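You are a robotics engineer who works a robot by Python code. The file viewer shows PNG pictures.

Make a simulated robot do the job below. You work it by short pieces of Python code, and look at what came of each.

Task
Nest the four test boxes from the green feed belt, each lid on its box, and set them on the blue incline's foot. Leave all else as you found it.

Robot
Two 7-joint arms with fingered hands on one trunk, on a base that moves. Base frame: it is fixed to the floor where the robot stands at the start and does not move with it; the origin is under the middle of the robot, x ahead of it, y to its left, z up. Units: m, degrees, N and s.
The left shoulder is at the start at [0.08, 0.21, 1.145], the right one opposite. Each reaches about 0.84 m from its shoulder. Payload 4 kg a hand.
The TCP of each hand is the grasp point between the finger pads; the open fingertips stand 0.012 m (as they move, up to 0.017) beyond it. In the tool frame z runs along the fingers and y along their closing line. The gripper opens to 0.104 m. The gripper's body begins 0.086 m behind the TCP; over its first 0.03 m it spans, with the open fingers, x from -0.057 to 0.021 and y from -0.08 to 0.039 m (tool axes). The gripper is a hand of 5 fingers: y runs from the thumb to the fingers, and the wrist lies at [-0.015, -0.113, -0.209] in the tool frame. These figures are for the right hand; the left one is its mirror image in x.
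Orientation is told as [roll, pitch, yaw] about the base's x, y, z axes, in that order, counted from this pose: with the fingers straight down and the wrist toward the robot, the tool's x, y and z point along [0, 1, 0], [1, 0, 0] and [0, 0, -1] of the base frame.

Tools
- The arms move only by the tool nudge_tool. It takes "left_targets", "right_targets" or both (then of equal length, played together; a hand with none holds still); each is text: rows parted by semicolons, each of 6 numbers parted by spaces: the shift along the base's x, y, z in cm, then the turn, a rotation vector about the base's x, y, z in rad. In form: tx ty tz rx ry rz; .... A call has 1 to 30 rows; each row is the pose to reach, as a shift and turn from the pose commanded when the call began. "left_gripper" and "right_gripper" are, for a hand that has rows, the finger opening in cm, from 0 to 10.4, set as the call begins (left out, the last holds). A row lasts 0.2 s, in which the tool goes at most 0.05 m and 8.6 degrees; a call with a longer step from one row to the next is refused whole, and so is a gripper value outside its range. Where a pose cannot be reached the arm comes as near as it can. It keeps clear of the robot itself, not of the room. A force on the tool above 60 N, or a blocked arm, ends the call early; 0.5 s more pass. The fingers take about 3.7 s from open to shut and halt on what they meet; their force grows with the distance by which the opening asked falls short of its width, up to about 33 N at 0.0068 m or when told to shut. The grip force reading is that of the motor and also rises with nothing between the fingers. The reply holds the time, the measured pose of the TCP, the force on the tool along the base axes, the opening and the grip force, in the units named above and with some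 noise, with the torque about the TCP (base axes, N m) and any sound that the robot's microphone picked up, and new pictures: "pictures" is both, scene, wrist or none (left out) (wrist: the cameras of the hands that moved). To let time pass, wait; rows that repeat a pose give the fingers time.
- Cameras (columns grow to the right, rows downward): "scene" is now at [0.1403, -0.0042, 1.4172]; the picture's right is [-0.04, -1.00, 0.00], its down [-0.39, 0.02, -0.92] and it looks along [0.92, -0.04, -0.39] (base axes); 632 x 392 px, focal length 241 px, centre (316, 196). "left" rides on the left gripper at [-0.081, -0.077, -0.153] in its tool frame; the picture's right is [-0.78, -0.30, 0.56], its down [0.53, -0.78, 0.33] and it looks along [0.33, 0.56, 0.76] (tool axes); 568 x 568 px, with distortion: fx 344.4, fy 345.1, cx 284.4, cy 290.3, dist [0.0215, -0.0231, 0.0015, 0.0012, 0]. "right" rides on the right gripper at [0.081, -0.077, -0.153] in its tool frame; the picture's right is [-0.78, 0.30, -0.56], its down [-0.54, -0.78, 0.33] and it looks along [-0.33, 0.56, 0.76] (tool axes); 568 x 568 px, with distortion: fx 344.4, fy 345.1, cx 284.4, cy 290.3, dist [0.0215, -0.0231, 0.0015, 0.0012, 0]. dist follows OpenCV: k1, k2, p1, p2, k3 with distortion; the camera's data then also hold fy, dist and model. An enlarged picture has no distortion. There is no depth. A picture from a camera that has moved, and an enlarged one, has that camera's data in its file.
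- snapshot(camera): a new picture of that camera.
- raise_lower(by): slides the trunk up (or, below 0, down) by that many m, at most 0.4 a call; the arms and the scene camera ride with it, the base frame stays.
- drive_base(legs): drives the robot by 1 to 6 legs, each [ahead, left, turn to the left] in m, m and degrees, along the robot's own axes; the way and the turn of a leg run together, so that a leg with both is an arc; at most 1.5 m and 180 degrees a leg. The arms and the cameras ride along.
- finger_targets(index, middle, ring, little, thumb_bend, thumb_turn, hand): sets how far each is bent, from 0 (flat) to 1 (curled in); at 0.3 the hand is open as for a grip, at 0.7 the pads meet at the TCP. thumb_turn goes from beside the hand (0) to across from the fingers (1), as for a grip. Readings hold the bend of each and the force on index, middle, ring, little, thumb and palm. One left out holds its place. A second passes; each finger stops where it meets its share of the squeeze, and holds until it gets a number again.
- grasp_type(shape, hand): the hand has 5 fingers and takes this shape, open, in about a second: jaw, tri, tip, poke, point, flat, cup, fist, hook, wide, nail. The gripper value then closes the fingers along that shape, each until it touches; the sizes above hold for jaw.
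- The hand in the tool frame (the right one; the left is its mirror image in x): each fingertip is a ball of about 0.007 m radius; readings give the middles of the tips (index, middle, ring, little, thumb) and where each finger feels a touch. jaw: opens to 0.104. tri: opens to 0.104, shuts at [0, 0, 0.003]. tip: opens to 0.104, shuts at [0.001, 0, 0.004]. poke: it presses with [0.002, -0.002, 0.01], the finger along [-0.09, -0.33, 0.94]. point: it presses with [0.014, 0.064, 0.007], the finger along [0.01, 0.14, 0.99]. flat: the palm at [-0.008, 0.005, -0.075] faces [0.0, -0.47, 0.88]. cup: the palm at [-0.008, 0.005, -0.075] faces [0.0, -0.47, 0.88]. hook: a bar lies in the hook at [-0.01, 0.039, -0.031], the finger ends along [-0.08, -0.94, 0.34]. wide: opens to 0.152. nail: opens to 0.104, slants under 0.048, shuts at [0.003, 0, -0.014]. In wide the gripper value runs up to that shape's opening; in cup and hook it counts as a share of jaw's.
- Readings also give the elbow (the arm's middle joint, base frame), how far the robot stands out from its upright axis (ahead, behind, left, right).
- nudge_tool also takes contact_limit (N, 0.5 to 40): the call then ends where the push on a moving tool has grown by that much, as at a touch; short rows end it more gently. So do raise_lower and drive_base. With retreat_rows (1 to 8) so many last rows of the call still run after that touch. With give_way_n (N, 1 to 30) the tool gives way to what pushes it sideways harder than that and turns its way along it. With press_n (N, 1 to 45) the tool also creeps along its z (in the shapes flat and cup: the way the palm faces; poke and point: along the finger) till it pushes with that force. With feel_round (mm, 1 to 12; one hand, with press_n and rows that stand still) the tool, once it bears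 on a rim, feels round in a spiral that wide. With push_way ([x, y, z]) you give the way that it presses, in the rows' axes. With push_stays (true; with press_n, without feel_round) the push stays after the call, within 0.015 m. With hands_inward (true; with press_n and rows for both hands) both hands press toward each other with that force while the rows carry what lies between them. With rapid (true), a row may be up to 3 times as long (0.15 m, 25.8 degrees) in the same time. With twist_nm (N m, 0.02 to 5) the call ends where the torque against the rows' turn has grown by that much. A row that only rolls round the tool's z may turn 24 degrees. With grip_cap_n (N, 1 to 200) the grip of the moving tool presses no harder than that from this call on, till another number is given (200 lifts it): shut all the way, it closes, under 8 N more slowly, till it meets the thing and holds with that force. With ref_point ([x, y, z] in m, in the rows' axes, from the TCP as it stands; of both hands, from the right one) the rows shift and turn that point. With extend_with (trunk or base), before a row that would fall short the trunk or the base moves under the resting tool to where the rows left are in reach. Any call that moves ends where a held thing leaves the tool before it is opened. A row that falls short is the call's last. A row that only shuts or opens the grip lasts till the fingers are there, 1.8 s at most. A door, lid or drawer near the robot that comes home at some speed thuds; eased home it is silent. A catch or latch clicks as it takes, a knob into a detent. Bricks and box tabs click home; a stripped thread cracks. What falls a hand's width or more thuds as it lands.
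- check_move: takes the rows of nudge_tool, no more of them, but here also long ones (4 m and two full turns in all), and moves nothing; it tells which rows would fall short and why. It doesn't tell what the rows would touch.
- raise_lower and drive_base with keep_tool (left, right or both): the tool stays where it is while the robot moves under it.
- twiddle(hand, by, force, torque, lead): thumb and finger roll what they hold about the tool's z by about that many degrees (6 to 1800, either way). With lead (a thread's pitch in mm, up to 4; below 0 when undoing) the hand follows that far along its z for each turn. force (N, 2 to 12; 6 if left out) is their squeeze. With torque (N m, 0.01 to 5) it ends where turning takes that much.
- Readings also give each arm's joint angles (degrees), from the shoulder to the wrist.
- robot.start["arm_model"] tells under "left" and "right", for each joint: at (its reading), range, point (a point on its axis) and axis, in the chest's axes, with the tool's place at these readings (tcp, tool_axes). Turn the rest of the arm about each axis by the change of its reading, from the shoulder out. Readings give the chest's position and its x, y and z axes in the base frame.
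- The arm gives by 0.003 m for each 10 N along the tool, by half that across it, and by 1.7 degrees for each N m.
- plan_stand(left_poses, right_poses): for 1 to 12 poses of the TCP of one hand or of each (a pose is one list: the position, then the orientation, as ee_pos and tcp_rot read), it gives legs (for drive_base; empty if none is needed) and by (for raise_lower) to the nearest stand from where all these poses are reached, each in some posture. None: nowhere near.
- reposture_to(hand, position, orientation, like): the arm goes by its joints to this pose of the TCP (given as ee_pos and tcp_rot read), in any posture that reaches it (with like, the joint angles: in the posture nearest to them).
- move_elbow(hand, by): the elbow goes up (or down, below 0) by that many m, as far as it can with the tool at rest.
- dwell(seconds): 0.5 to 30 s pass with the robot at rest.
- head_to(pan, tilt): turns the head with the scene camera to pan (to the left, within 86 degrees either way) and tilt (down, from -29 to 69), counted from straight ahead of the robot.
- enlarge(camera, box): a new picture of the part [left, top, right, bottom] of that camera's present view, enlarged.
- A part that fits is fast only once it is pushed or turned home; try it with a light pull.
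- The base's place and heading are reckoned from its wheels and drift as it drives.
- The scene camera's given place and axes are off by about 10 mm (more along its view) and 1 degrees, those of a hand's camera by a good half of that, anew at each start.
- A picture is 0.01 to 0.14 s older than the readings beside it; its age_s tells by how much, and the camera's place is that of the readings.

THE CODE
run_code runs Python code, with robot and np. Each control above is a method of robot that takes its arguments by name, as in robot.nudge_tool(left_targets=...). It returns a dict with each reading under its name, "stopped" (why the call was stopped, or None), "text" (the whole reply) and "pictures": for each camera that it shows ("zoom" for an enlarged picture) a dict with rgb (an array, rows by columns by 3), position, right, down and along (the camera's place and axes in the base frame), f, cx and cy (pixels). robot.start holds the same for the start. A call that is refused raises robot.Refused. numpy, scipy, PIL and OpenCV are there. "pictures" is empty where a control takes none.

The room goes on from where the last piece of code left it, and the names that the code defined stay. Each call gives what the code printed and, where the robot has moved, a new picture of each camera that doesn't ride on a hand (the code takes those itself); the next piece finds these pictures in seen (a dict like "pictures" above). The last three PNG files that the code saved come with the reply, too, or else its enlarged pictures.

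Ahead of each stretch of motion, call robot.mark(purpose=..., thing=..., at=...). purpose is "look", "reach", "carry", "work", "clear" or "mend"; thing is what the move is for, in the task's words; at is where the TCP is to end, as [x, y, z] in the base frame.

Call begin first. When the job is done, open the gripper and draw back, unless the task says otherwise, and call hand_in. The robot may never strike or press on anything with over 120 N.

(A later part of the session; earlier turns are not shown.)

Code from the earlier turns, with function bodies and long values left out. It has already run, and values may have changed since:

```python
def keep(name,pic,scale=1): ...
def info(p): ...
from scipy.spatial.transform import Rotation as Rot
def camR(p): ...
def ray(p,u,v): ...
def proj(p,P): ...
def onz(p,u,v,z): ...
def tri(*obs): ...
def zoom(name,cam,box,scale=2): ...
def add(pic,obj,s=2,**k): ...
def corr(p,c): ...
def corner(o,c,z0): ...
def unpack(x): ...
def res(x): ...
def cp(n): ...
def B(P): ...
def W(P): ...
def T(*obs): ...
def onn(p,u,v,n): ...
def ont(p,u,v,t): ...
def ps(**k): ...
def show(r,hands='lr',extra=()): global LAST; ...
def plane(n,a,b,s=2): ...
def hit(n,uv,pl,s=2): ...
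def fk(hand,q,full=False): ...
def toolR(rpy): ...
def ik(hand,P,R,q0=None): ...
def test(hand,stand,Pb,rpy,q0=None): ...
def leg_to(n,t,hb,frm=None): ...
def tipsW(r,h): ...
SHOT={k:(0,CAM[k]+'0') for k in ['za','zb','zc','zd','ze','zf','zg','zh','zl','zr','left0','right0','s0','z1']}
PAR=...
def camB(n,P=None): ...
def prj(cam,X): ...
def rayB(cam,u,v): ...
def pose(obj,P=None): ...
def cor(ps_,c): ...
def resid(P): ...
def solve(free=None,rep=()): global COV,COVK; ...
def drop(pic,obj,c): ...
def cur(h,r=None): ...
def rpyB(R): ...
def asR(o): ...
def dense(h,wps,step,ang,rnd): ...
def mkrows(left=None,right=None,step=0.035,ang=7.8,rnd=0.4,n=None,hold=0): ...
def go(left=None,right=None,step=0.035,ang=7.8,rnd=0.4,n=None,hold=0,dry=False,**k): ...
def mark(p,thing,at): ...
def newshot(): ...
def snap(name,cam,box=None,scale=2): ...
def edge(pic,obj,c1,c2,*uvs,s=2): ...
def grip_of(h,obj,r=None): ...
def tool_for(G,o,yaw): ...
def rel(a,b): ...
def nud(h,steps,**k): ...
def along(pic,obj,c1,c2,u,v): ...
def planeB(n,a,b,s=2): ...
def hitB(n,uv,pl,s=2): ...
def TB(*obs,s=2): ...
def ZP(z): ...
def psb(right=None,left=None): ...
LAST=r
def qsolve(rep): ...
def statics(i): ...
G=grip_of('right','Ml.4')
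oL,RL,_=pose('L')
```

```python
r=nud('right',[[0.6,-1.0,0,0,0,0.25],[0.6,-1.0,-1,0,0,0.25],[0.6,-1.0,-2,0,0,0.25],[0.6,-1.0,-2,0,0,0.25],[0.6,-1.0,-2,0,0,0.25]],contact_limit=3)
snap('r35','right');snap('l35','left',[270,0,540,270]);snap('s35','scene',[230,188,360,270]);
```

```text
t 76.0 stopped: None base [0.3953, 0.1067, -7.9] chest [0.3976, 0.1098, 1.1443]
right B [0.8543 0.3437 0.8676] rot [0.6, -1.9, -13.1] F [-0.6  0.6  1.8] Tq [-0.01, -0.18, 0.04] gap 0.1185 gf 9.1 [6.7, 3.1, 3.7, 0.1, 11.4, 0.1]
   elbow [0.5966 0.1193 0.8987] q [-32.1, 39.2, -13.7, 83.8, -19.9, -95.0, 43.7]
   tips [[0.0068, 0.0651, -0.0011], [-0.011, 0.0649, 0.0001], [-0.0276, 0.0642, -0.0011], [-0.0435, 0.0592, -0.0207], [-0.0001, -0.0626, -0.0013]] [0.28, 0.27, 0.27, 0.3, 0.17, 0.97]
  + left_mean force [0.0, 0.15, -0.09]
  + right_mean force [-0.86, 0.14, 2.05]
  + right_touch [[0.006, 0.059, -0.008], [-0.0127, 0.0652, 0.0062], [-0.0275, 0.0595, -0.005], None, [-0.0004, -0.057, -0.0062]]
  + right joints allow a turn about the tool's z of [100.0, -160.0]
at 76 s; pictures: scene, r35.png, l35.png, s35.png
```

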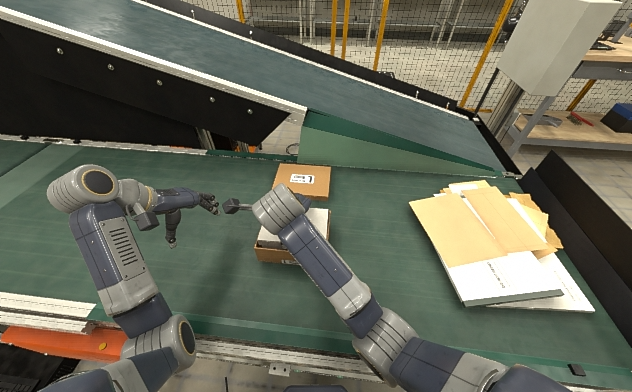

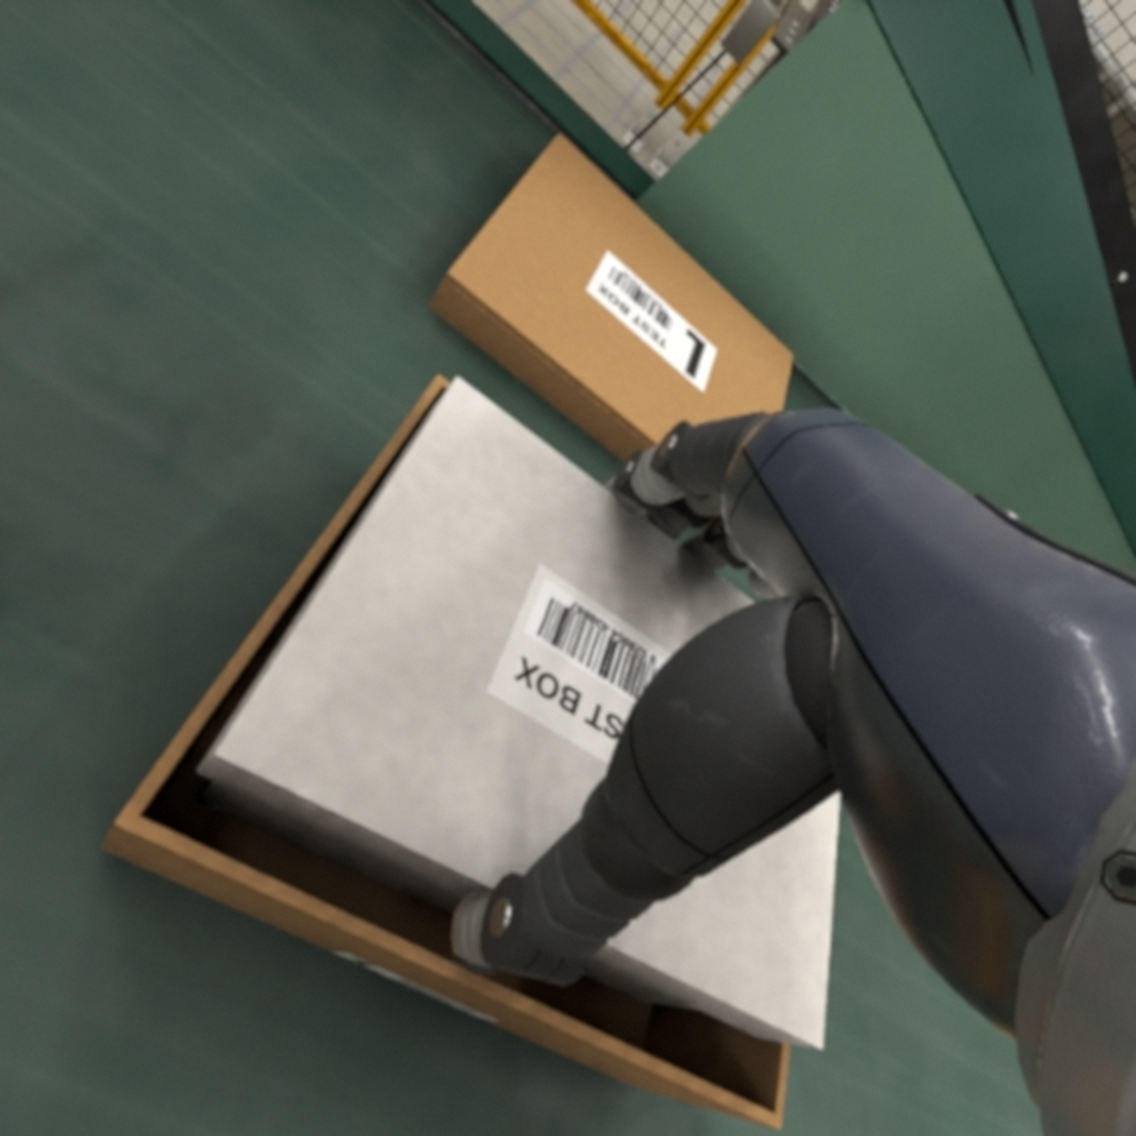

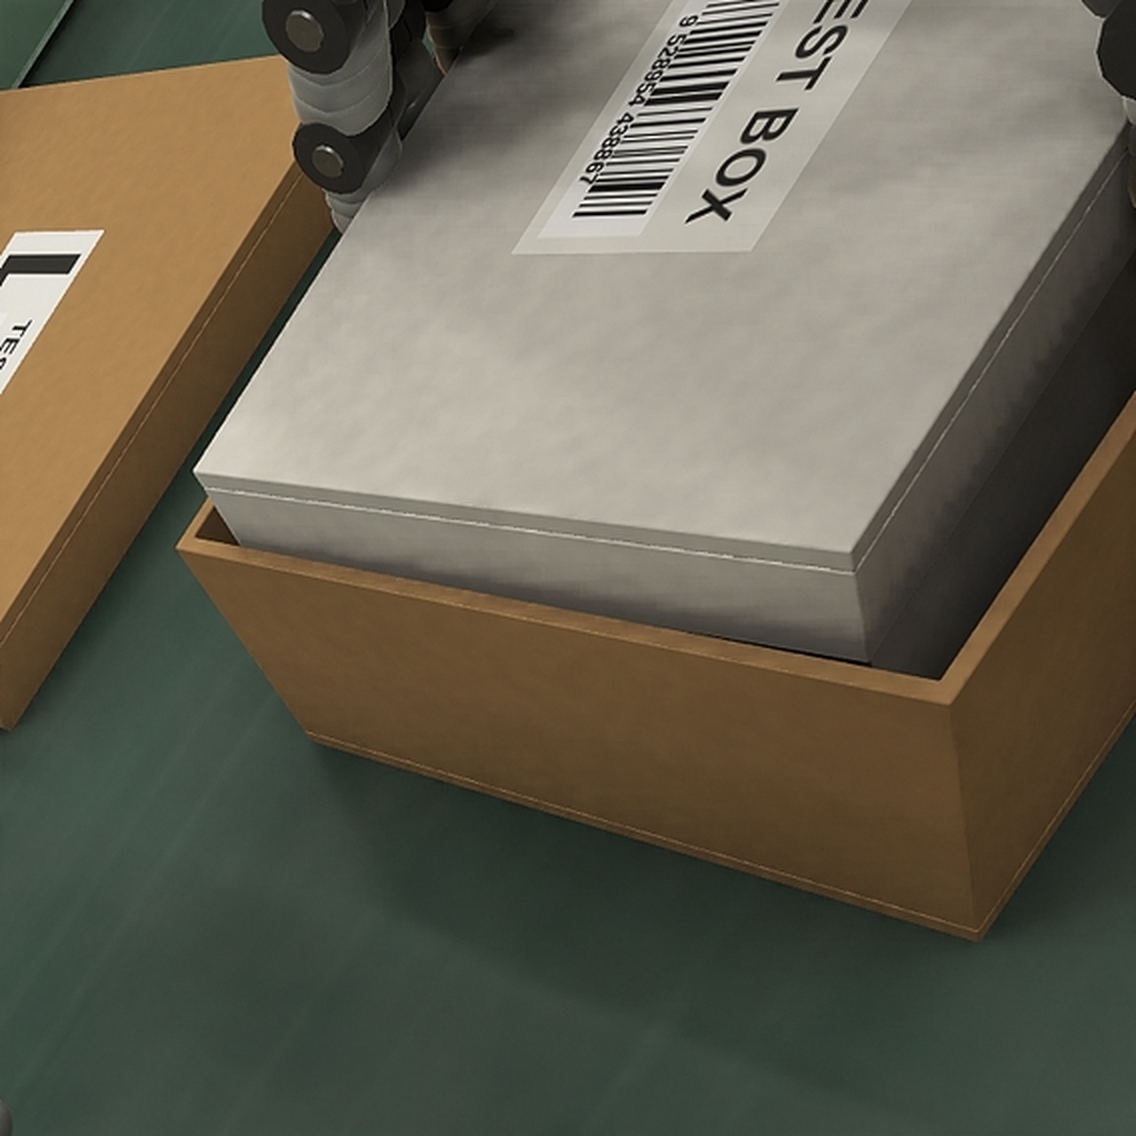

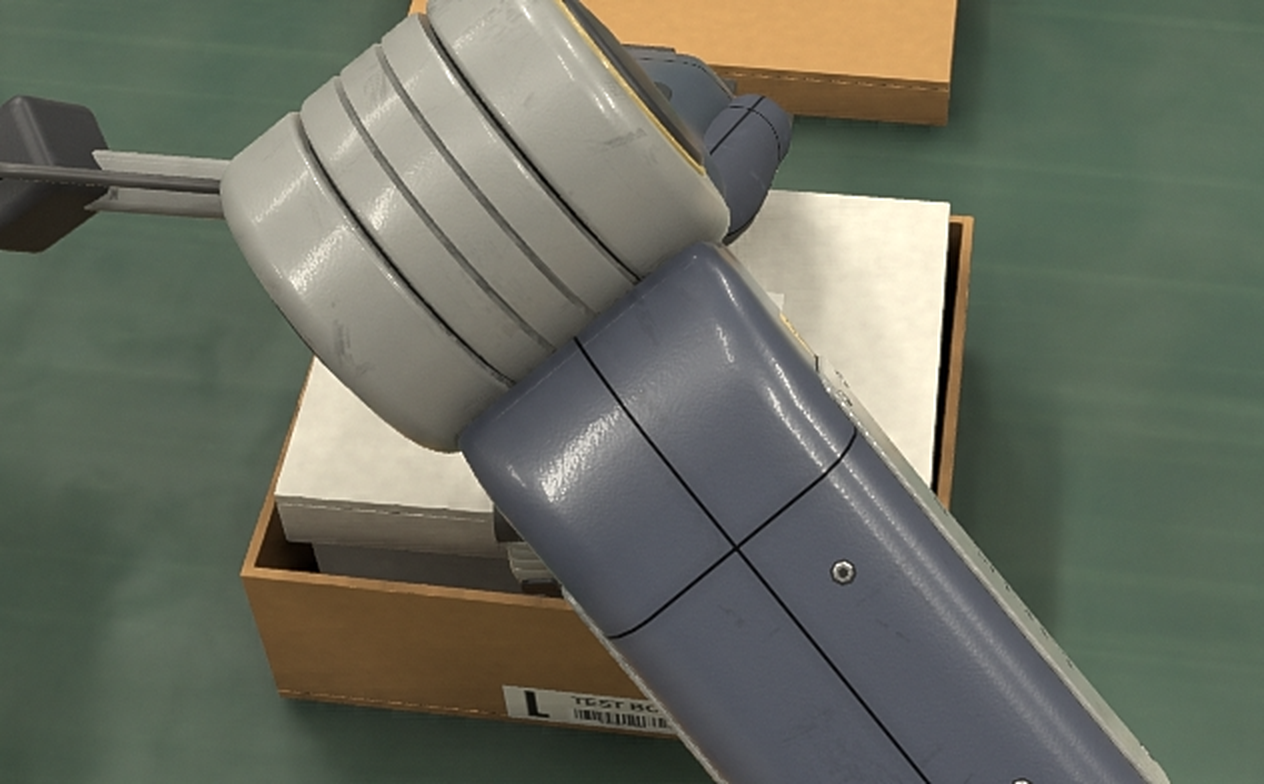

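```python
PAR['p_Ml.5']=PAR['p_Ml.4'].copy();PAR['p_L.1']=PAR['p_L'].copy()
add('l35','L.1',tBL=(175,547),tFL=(948,705),bBL=(312,740),bFL=(978,943))
add('s35','L.1',tFL=(242,575),tBR=(974,217),bFL=(281,696));add('s35','Ll',tFR=(950,82))
add('r35','Ml.5',tFL=(457,376),tFR=(215,754),bFR=(196,771),tBR=(823,1050))
add('r35','L.1',tBL=(439,373),tFL=(116,821),bFL=(103,847),tFR=(780,1131))
add('r35','Ll',tBL=(559,133),tFL=(448,273),bFL=(430,305),tBR=(795,355))
add('l35','Ml.5',tFL=(193,470),tFR=(852,552),bFR=(869,663));edge('l35','Ml.5','tFR','tBR',(1129,122));edge('l35','Ml.5','tFL','tBL',(342,233))
add('s35','Ml.5',tFR=(274,494),bFR=(287,540),tBL=(951,203));edge('s35','Ml.5','bFR','bBR',(508,558))
qsolve(('p_Ml.5','p_L'));G=grip_of('right','Ml.5');rel('Ml.5','M.5');rel('Ml.5','L.1')
```

```text
rms 0.8 3
p_L [0.8513 0.3298 0.013 ] +- [0.0002 0.0002 0.0007] yaw/tilts [0.74]
p_Ll [1.0915 0.3505 0.0249] +- [0.0003 0.0002 0.0009] yaw/tilts [1.43]
p_Ml.5 [ 0.8541  0.3297 -1.5351  0.8784  0.0079 -0.0056] +- [0.0003 0.0003 0.0015 0.0004 0.0024 0.0023] yaw/tilts [-87.95   0.45  -0.32]
p_L.1 [0.851  0.3297 0.0107] +- [0.0003 0.0003 0.0012] yaw/tilts [0.61]
tFL [58.9 84.2 23.2]
tFR [-57.2  85.   22.5]
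tBR [-58.3 -83.1  21.2]
tBL [ 57.7 -83.9  21.9]
bFL [59.  84.3  1.8]
bFR [-57.   85.1   1.1]
bBR [-58.2 -82.9  -0.2]
bBL [ 57.9 -83.7   0.5]
half [53.6 79.9 25.9]
tFL [59.1 85.4 16.5]
tFR [-57.   82.5  15.8]
tBR [-52.8 -85.6  14.5]
tBL [ 63.3 -82.7  15.2]
bFL [59.2 85.5 -4.9]
bFR [-56.8  82.6  -5.6]
bBR [-52.6 -85.4  -6.9]
bBL [ 63.4 -82.5  -6.2]
half [71.7 89.7 31.2]
at 76 s; pictures: none, as the robot has not moved
```

```python
p,R=cur('right');mark('clear','M lid',p)
r=nud('right',[[0,0,0]],right_gripper=12.8)
snap('r36','right');snap('l36','left',[270,0,540,270]);snap('s36','scene',[230,188,360,270]);
```

```text
t 77.3 stopped: None base [0.3954, 0.1067, -7.9] chest [0.398, 0.1098, 1.1443]
right B [0.8537 0.3432 0.8669] rot [0.5, -1.4, -13.0] F [0.  0.2 0.2] Tq [-0.01, -0.04, 0.0] gap 0.1286 gf 0.0 [0.0, 0.1, 0.0, 0.0, 0.0, 0.1]
   elbow [0.5966 0.1193 0.8987] q [-32.1, 39.3, -13.6, 83.6, -19.7, -95.1, 43.7]
   tips [[0.0065, 0.0687, -0.0038], [-0.0115, 0.0691, -0.003], [-0.0276, 0.0668, -0.0043], [-0.0446, 0.0629, -0.0237], [-0.0017, -0.069, -0.0049]] [0.26, 0.24, 0.24, 0.24, 0.0, 1.0]
  + left_mean force [-0.03, 0.07, 0.08]
  + right_mean force [0.4, 0.1, 0.8]
  + right joints allow a turn about the tool's z of [100.0, -160.0]
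at 77 s; pictures: scene, r36.png, l36.png, s36.png
```

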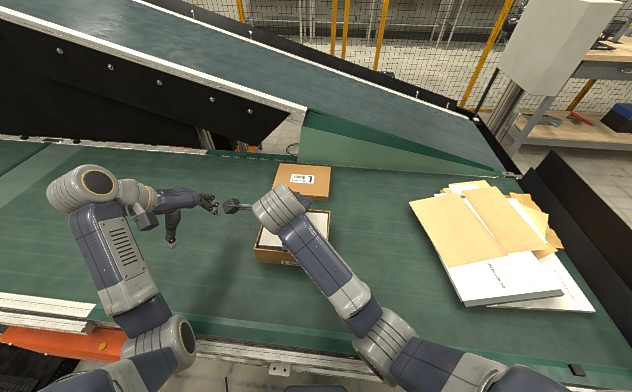

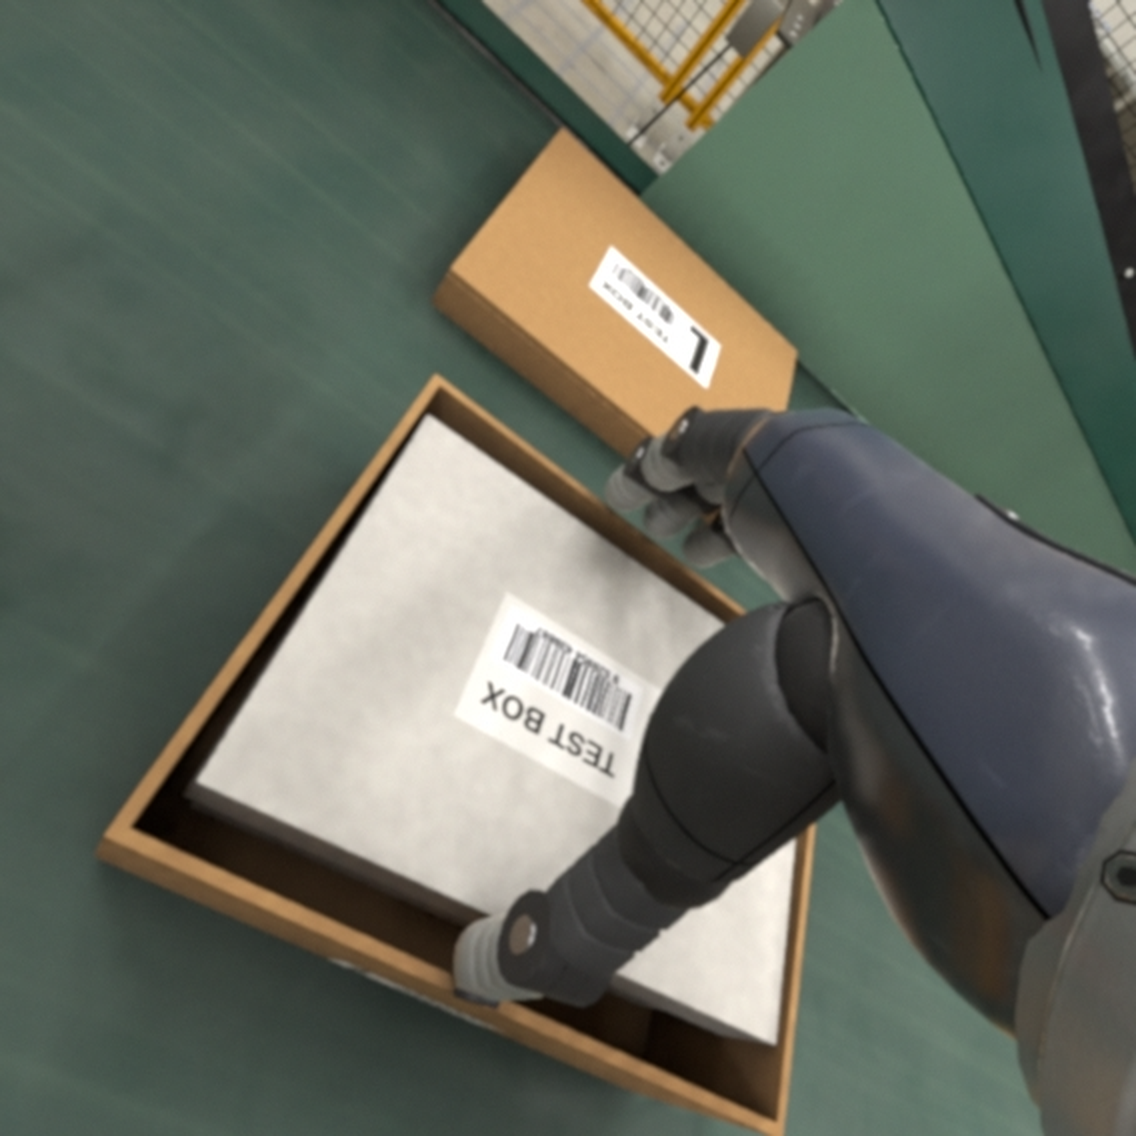

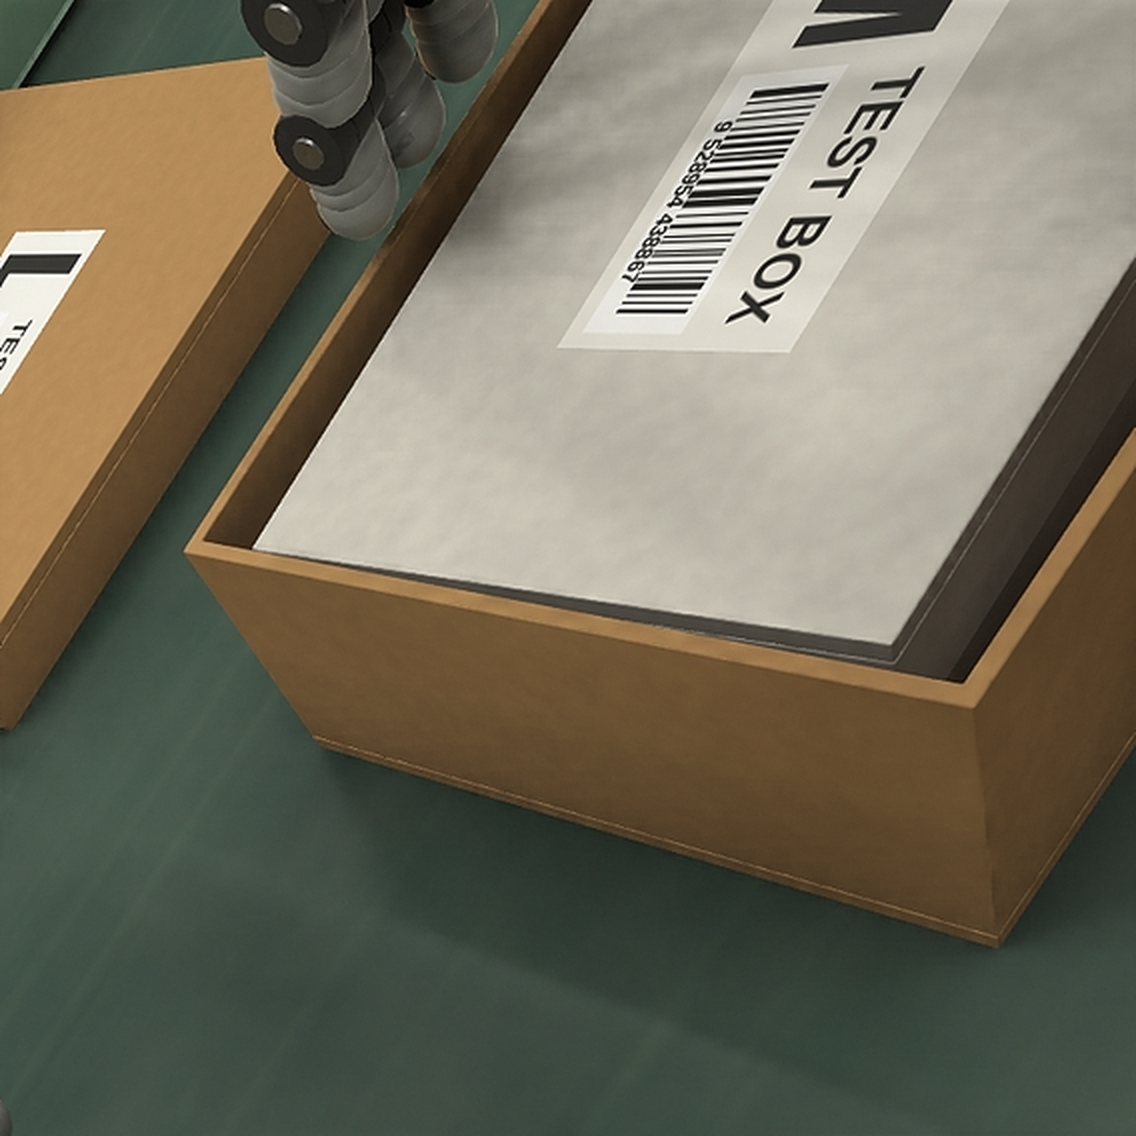

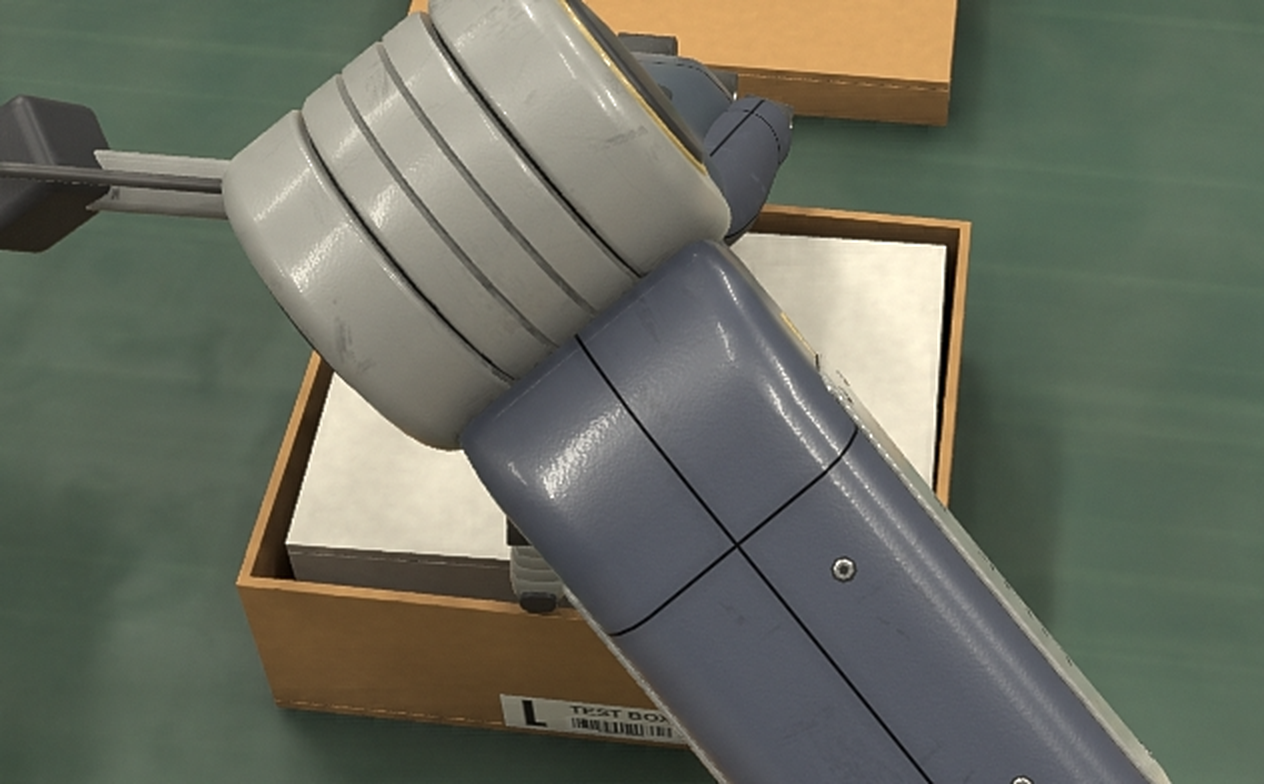

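```python
PAR['p_Ml.6']=PAR['p_Ml.5'].copy();PAR['p_Ml.6'][3]=0.861;PAR['p_L.2']=PAR['p_L.1'].copy()
add('l36','L.2',tBL=(184,553),tFL=(973,709),bBL=(320,745),bFL=(997,948))
add('s36','L.2',tFL=(237,584),tBR=(970,222),bFL=(278,704));add('s36','Ll',tFR=(950,82))
add('r36','Ml.6',tFL=(429,413),tFR=(196,780),tBR=(776,1046))
add('r36','L.2',tBL=(435,373),tFL=(108,832),bFL=(97,854),tFR=(781,1137))
add('r36','Ll',tBL=(563,128),tFL=(452,268),bFL=(434,301),tBR=(799,352))
add('l36','Ml.6',tFL=(252,546),tFR=(891,645));edge('l36','Ml.6','tFR','tBR',(1135,256));edge('l36','Ml.6','tFL','tBL',(591,1))
add('s36','Ml.6',tFR=(286,543),tBL=(946,246))
for k in['l32','l33','l34','l35','l36']: SHOT[k]=SHOT['l32']
qsolve(('p_Ml.6','p_L','d_L'));rel('Ml.6','L.2')
print('plate bolt',TB(('left2',68,75),('s2',459,190),('r25',1069,61),('r28',1027,53)))
def two(obj,dn,half,z,roll,clear):
    o,Ro,d=pose(obj);out={}
    for h,s in(('left',1),('right',-1)):
        R=Ro@toolR([-s*roll,0,s*2.7]);P=o+Ro@[dn,s*(half+0.0105+clear),0];P[2]=z;out[h]=(P,R)
    return out
T2=two('Ll',-0.010,0.094,0.817,12,0.005);print(T2['left'][0],T2['right'][0])
pl,Rl=cur('left');pr,Rr=cur('right')
kw=dict(left=[([0.90,0.54,0.905],[-4,0,-15],0.03),(T2['left'][0]+[-0.01,0.006,0.04],T2['left'][1],0.035),(*T2['left'],0.011)],
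        right=[(pr+[0.003,-0.004,0.03],Rr,0.02),([0.98,0.255,0.895],[7,0,0],0.035),(T2['right'][0]+[-0.01,-0.006,0.04],T2['right'][1],0.03),(*T2['right'],0.011)])
go(dry=True,**kw)
```

```text
rms 0.8 3
d_L [0.1433 0.1794 0.0624] +- [0.0001 0.0001 0.0001] 
p_L [0.8513 0.3296 0.0133] +- [0.0002 0.0002 0.0007] yaw/tilts [0.76]
d_Ll [0.1521 0.188  0.021 ] +- [0.0003 0.0002 0.0001] 
p_Ll [1.0915 0.3504 0.025 ] +- [0.0003 0.0002 0.0009] yaw/tilts [1.43]
p_L.1 [0.8512 0.3297 0.0113] +- [0.0003 0.0002 0.0012] yaw/tilts [0.65]
p_Ml.6 [ 0.8525  0.3293 -1.5272  0.8607 -0.0009 -0.0002] +- [0.0003 0.0003 0.0015 0.0005 0.0025 0.0026] yaw/tilts [-87.5   -0.05  -0.01]
p_L.2 [0.849  0.3301 0.0176] +- [0.0003 0.0002 0.0012] yaw/tilts [1.01]
tFL [59.3 84.7 -2.5]
tFR [-56.7  81.6  -2.5]
tBR [-52.3 -86.3  -2.3]
tBL [ 63.7 -83.3  -2.3]
bFL [ 59.3  84.6 -23.8]
bFR [-56.7  81.6 -23.8]
bBR [-52.3 -86.3 -23.7]
bBL [ 63.7 -83.3 -23.7]
half [71.7 89.7 31.2]
plate bolt (array([1.2492, 0.6071, 0.9966]), [0.0745, 0.0522, 0.0174, 0.0085])
[1.0788 0.4596 0.817 ] [1.0842 0.2407 0.817 ]
every row is in reach
left fingertips at the last pose, as now bent (base frame): [[1.218, 0.144, 0.816], [1.226, 0.16, 0.814], [1.23, 0.176, 0.814], [1.231, 0.196, 0.83], [1.098, 0.175, 0.818]]
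right fingertips at the last pose, as now bent (base frame): [[1.177, -0.064, 0.824], [1.173, -0.08, 0.819], [1.167, -0.096, 0.817], [1.157, -0.113, 0.833], [1.043, -0.033, 0.823]]
at 77 s; pictures: scene
```

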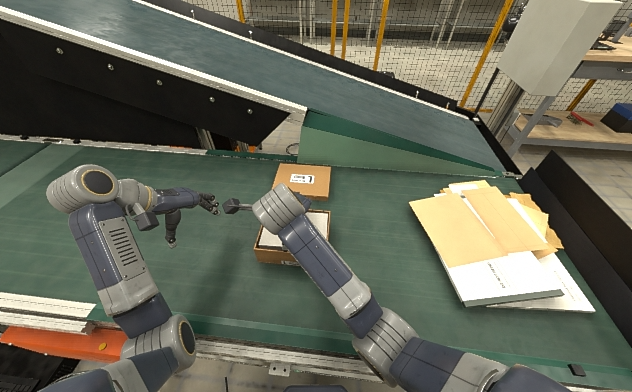

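```python
b=TB(('s2',459,190),('r25',1069,61),('r28',1027,53));c=TB(('l28',385,214),('r28',830,223),('r25',898,196),('l25',220,425));print(b,c)
Dl,_=dense('left',kw['left'],.035,7.8,.4);Dr,_=dense('right',kw['right'],.035,7.8,.4)
dm=min(np.linalg.norm(pl+a[:3]+Rot.from_rotvec(a[3:]).apply(Rl@[-.081,-.077,-.153])-pr-b_[:3]-Rot.from_rotvec(b_[3:]).apply(Rr@[.081,-.077,-.153])) for a,b_ in zip(Dl,Dr));print('cam gap',dm)
if dm>0.075 and min(b[0][0],c[0][0])>1.18:
    mark('reach','L lid',T2['right'][0])
    r=go(hold=2,left_gripper=9.0,right_gripper=9.0,**kw)
    snap('r37','right');snap('l37','left');snap('s37','scene',[240,140,365,218])
```

```text
(array([1.2061, 0.5411, 0.9975]), [0.0011, 0.0009, 0.0007]) (array([1.2033, 0.5406, 0.8594]), [0.0005, 0.0017, 0.0012, 0.0015])
cam gap 0.10664132978451461
t 80.7 stopped: None base [0.3954, 0.1067, -7.9] chest [0.3999, 0.1086, 1.144]
left B [1.0792 0.4584 0.8162] rot [-11.4, 0.1, -11.2] F [0.  0.7 0. ] Tq [0.02, 0.03, 0.03] gap 0.0908 gf 0.1 [0.1, 0.0, 0.0, 0.0, 0.1, 0.0]
   elbow [0.6617 0.4598 0.9938] q [0.3, 63.3, 2.2, 28.5, 12.6, -55.6, -5.4]
   tips [[-0.0058, 0.0521, 0.0034], [0.0117, 0.0526, 0.0039], [0.0276, 0.0537, 0.0001], [0.0415, 0.0509, -0.0166], [-0.0002, -0.053, 0.0033]] [0.35, 0.35, 0.35, 0.37, 0.35, 0.98]
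right B [1.0847 0.2424 0.8178] rot [11.8, 0.0, -16.2] F [ 0.7 -0.  -0.6] Tq [0.01, 0.02, -0.04] gap 0.089 gf 0.0 [0.0, 0.0, 0.0, 0.0, 0.0, 0.0]
   elbow [0.69   0.0876 0.9657] q [-11.7, 57.2, -0.4, 39.8, -3.4, -58.3, 25.1]
   tips [[0.0062, 0.0519, 0.0039], [-0.0112, 0.0522, 0.0038], [-0.028, 0.0536, 0.0001], [-0.0425, 0.0511, -0.0166], [-0.0006, -0.0524, 0.0038]] [0.35, 0.35, 0.35, 0.37, 0.36, 0.98]
  + left_mean force [0.58, -0.09, -0.26]
  + right_mean force [0.39, 0.28, -0.47]
  + left joints allow a turn about the tool's z of [20.0, -50.0]
  + right joints allow a turn about the tool's z of [40.0, -50.0]
at 81 s; pictures: scene, r37.png, l37.png, s37.png
```

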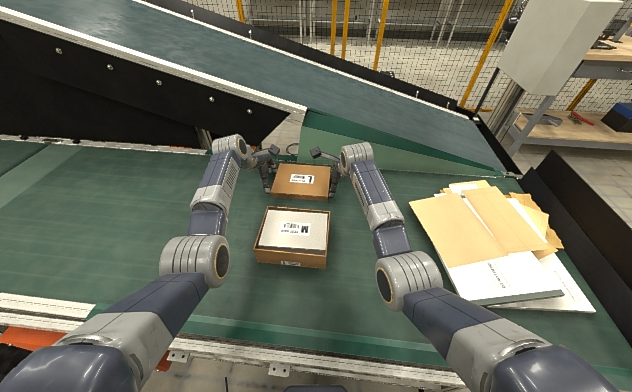

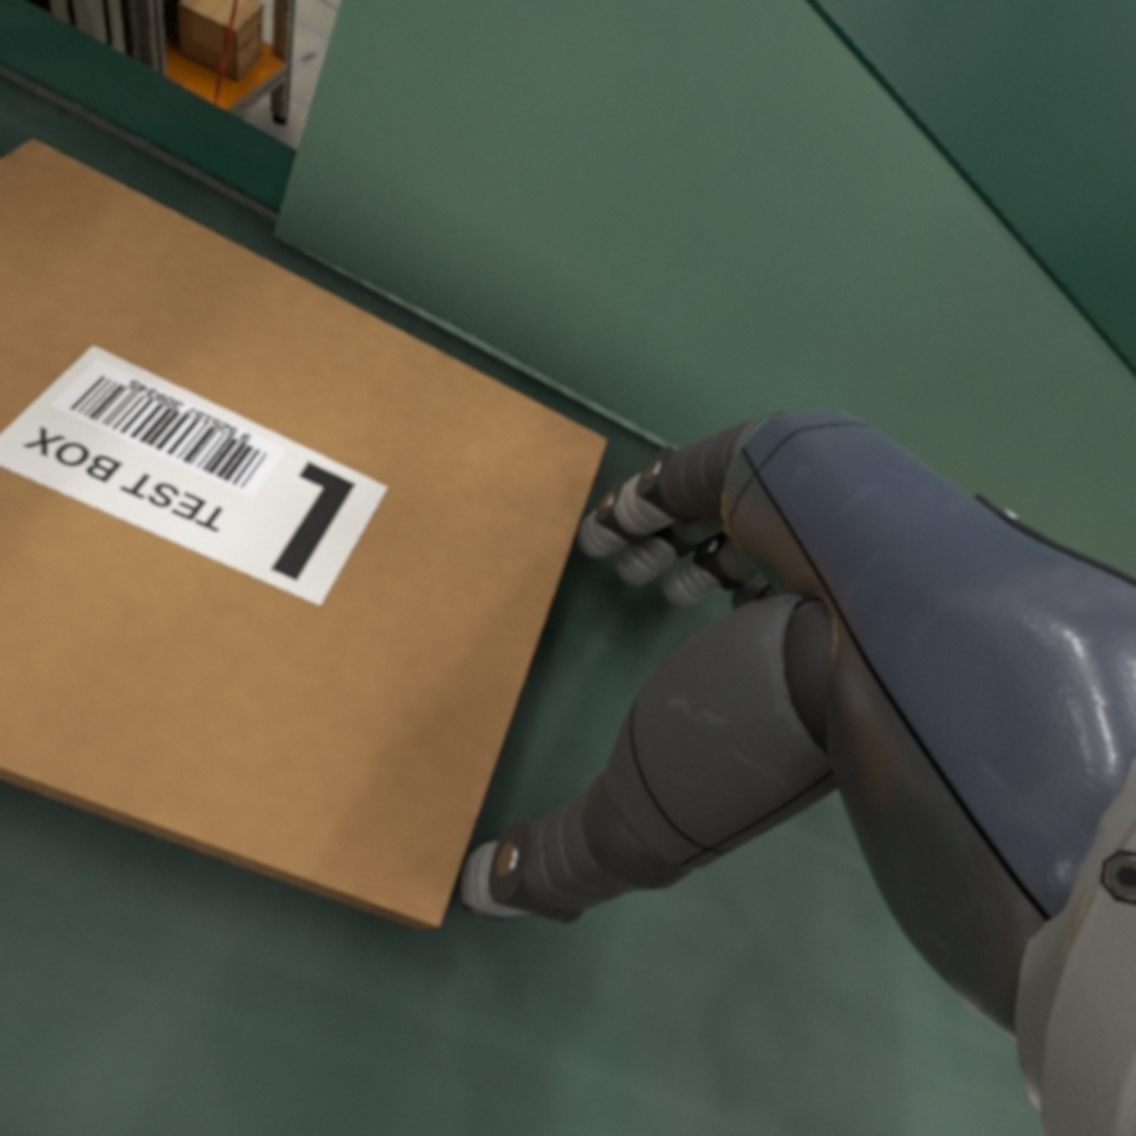

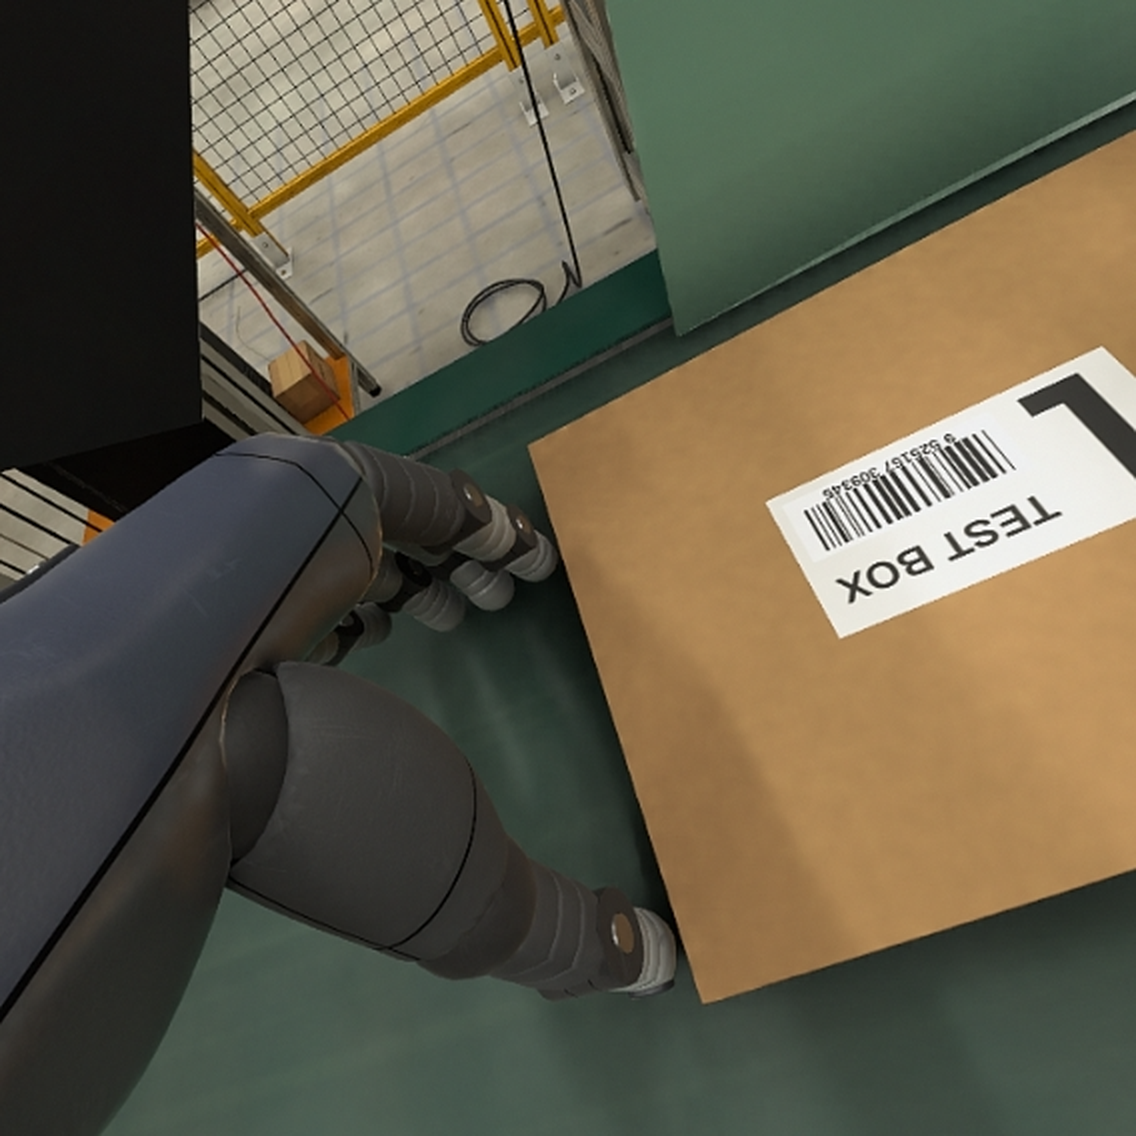

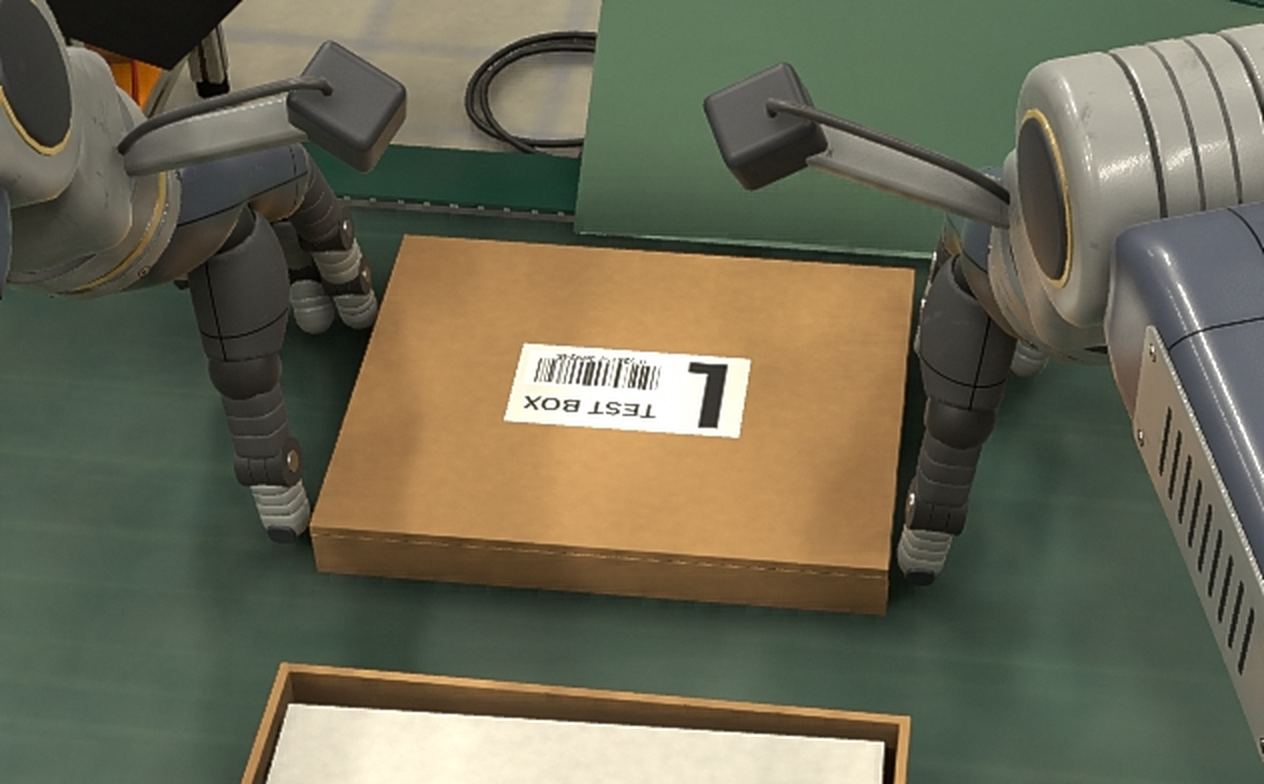

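```python
add('r37','Ll',tBL=(32,139),tBR=(608,440),tFR=(440,927));add('l37','Ll',tBL=(528,446),tFL=(704,1004));edge('l37','Ll','tBL','tBR',(1135,130));edge('l37','Ll','tFL','tFR',(1135,867))
add('s37','Ll',tBL=(406,235),tBR=(914,269),tFR=(888,570),tFL=(310,526),bFR=(886,615),bFL=(319,571));add('s37','L.2',tBL=(282,662),tBR=(910,717))
qsolve(('p_Ll','p_L.2','d_L'))
def tips_rel(obj):
    o,Ro,d=pose(obj)
    for h in('left','right'): print(h,((B(tipsW(LAST,h))-o)@Ro*1000).round(1).tolist())
tips_rel('Ll')
def both(steps,mid,press,**k):
    rows='; '.join(' '.join('%.4f'%v for v in np.r_[W(np.array(s[:3])/10),W(np.radians(s[3:] if len(s)>3 else [0,0,0]))]) for s in steps)
    ref=[float(v) for v in W(np.array(mid)-cur('right')[0])]
    if press: k.update(press_n=press,hands_inward=True)
    r=robot.nudge_tool(left_targets=rows,right_targets=rows,ref_point=ref,**k);show(r);return r
def midp(): return (cur('left')[0]+cur('right')[0])/2
r=both([[0,0,0]]*6,midp(),6)
snap('s38','scene',[240,140,365,218]);print(r['text'][-600:])
```

```text
rms 0.79 3
d_L [0.1433 0.1794 0.0624] +- [0.0001 0.0001 0.0001] 
d_Ll [0.1521 0.188  0.0211] +- [0.0002 0.0002 0.0001] 
p_Ll [1.0913 0.3505 0.0256] +- [0.0003 0.0002 0.0008] yaw/tilts [1.47]
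p_L.2 [0.849  0.3301 0.0175] +- [0.0002 0.0002 0.0011] yaw/tilts [1.]
left [[42.9, 104.0, -8.0], [42.7, 121.1, -11.9], [43.1, 137.4, -11.3], [39.6, 154.2, 2.3], [-62.3, 105.1, -8.8]]
right [[42.7, -103.3, -6.6], [42.3, -120.3, -10.1], [42.9, -137.6, -9.9], [39.6, -155.1, 3.5], [-61.7, -105.3, -7.9]]
t 82.4 stopped: None base [0.3954, 0.1067, -7.9] chest [0.3999, 0.1087, 1.144]
left B [1.0797 0.4528 0.8164] rot [-11.3, 0.0, -10.8] F [ 0.3  6.3 -0.6] Tq [0.01, 0.03, 0.11] gap 0.089 gf 0.0 [4.2, 0.0, 0.0, 0.0, 1.9, 0.0]
   elbow [0.6607 0.4587 0.9902] q [-0.4, 63.0, 2.0, 29.2, 11.9, -55.6, -4.0]
   tips [[-0.0049, 0.0521, 0.0041], [0.0117, 0.0526, 0.0039], [0.0276, 0.0537, 0.0001], [0.0415, 0.0509, -0.0166], [0.001, -0.0531, 0.0027]] [0.36, 0.35, 0.35, 0.37, 0.36, 0.98]
right B [1.0861 0.2484 0.819 ] rot [11.7, -0.2, -16.4] F [ 0.1 -4.9  0.7] Tq [0.03, -0.03, -0.08] gap 0.0927 gf 9.0 [3.4, 0.0, 0.1, 0.0, 1.7, 0.0]
   elbow [0.6898 0.0933 0.9703] q [-12.2, 58.0, -0.6, 38.5, -4.1, -57.9, 26.2]
   tips [[0.0031, 0.0511, 0.0055], [-0.0111, 0.0508, 0.0038], [-0.028, 0.0536, 0.0001], [-0.0425, 0.0511, -0.0166], [-0.0013, -0.0484, 0.0042]] [0.35, 0.36, 0.35, 0.37, 0.34, 1.0]
  + left_mean force [0.86, 3.13, -0.01]
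  + left_touch [[-0.01, 0.0512, 0.0039], None, None, None, [-0.0049, -0.0526, 0.0039]]
  + right_mean force [-0.96, -2.91, 0.37]
  + right_touch [[0.0101, 0.0511, 0.0049], None, None, None, [0.0038, -0.0489, 0.0044]]
  + left joints allow a turn about the tool's z of [20.0, -50.0]
  + right joints allow a turn about the tool's z of [40.0, -50.0]
.0042]]
right_touch: [[0.0101, 0.0511, 0.0049], -, -, -, [0.0038, -0.0489, 0.0044]]
right_joint angles: [-12.2, 58.0, -0.6, 38.5, -4.1, -57.9, 26.2]
right_elbow: [0.6903, -0.0896, 0.9703]
left joints allow a turn about the tool's z of: [20.0, -50.0]
right joints allow a turn about the tool's z of: [40.0, -50.0]
trunk travel left (down, up): [-0.52, 0.32]
robot x, y, heading: [0.3954, 0.1067, -7.9]
stands out: [0.827, 0.27, 0.276, 0.286]
chest position: [0.3999, 0.1087, 1.144]
chest axes: [[0.9909, -0.1349, -0.0037], [0.1349, 0.9909, -0.0004], [0.0037, -0.0001, 1.0]]
head pan, tilt: [0.1, 45.9]
at 82 s; pictures: scene, s38.png
```

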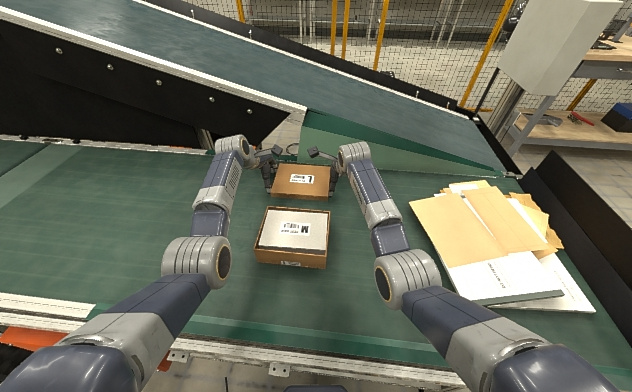

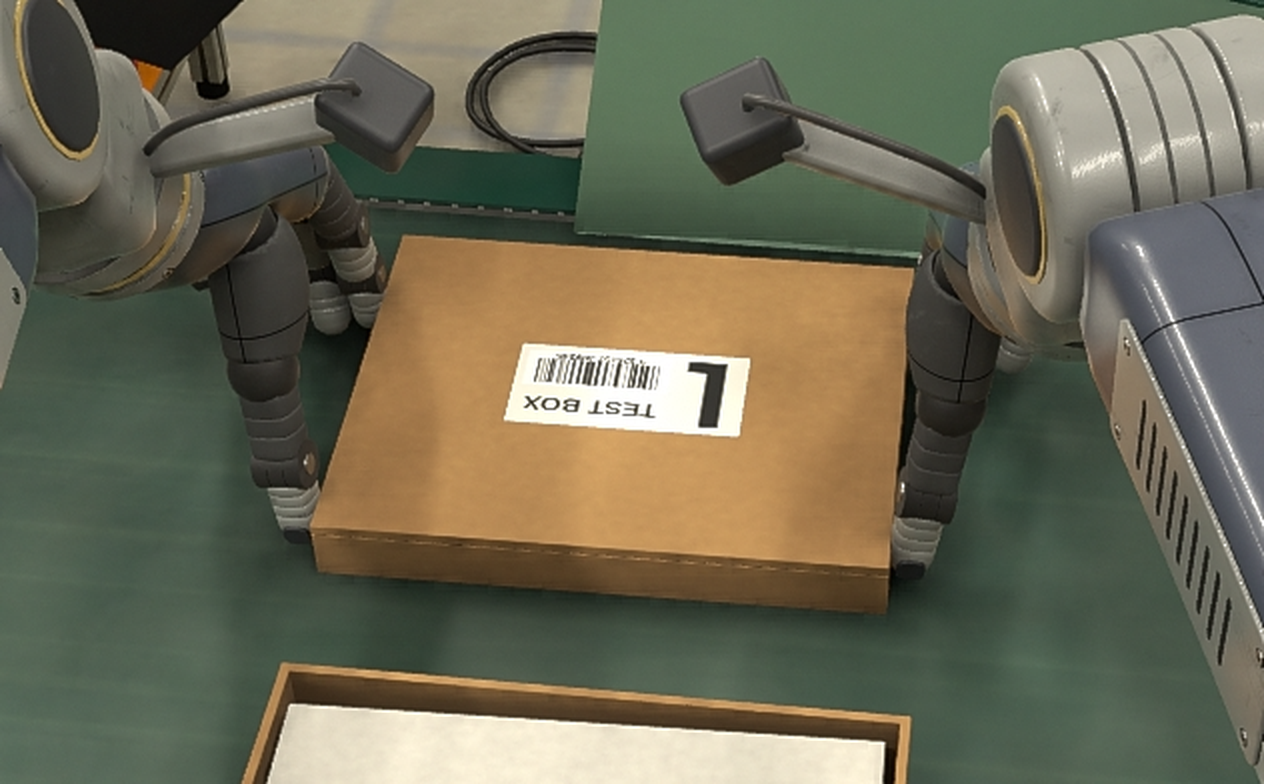

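```python
mark('carry','L lid',[0.842,0.228,0.863])
r=both([[0,0,0]]*2+[[0,0,2],[0,0,5],[0,0,10],[0,0,16]],midp(),6,grip_cap_n=1)
snap('s39','scene',[240,140,365,218]);
```

```text
t 84.3 stopped: None base [0.3954, 0.1067, -7.9] chest [0.4002, 0.1086, 1.144]
left B [1.0792 0.452  0.8328] rot [-11.3, 0.0, -10.9] F [-0.1  4.2  0.4] Tq [0.02, -0.01, 0.07] gap 0.0897 gf 0.7 [3.3, 0.0, 0.1, 0.1, 1.3, 0.1]
   elbow [0.6657 0.4551 0.9942] q [-0.4, 63.6, 1.9, 31.1, 11.7, -58.1, -3.3]
   tips [[-0.0047, 0.0511, 0.0038], [0.0117, 0.0526, 0.0039], [0.0276, 0.0537, 0.0001], [0.0415, 0.0509, -0.0166], [0.002, -0.0533, 0.0033]] [0.36, 0.35, 0.35, 0.37, 0.35, 0.99]
right B [1.0855 0.2479 0.8331] rot [11.7, -0.1, -16.4] F [ 0.2 -5.5 -0.3] Tq [-0.02, 0.0, -0.08] gap 0.0906 gf 1.2 [3.0, 0.1, 0.1, 0.1, 1.7, 0.0]
   elbow [0.6927 0.0935 0.9714] q [-12.3, 58.8, -0.6, 40.0, -4.0, -60.2, 26.1]
   tips [[0.0044, 0.051, 0.0038], [-0.0106, 0.0514, 0.004], [-0.028, 0.0536, 0.0001], [-0.0425, 0.0511, -0.0166], [-0.0021, -0.05, 0.0036]] [0.36, 0.36, 0.35, 0.37, 0.35, 0.99]
  + left_touch [[-0.0095, 0.0514, 0.0035], None, None, None, [-0.0053, -0.0536, 0.0038]]
  + right_touch [[0.0095, 0.0496, 0.0059], None, None, None, [0.0041, -0.0505, 0.0045]]
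  + left joints allow a turn about the tool's z of [30.0, -50.0]
  + right joints allow a turn about the tool's z of [40.0, -60.0]
at 84 s; pictures: scene, s39.png
```

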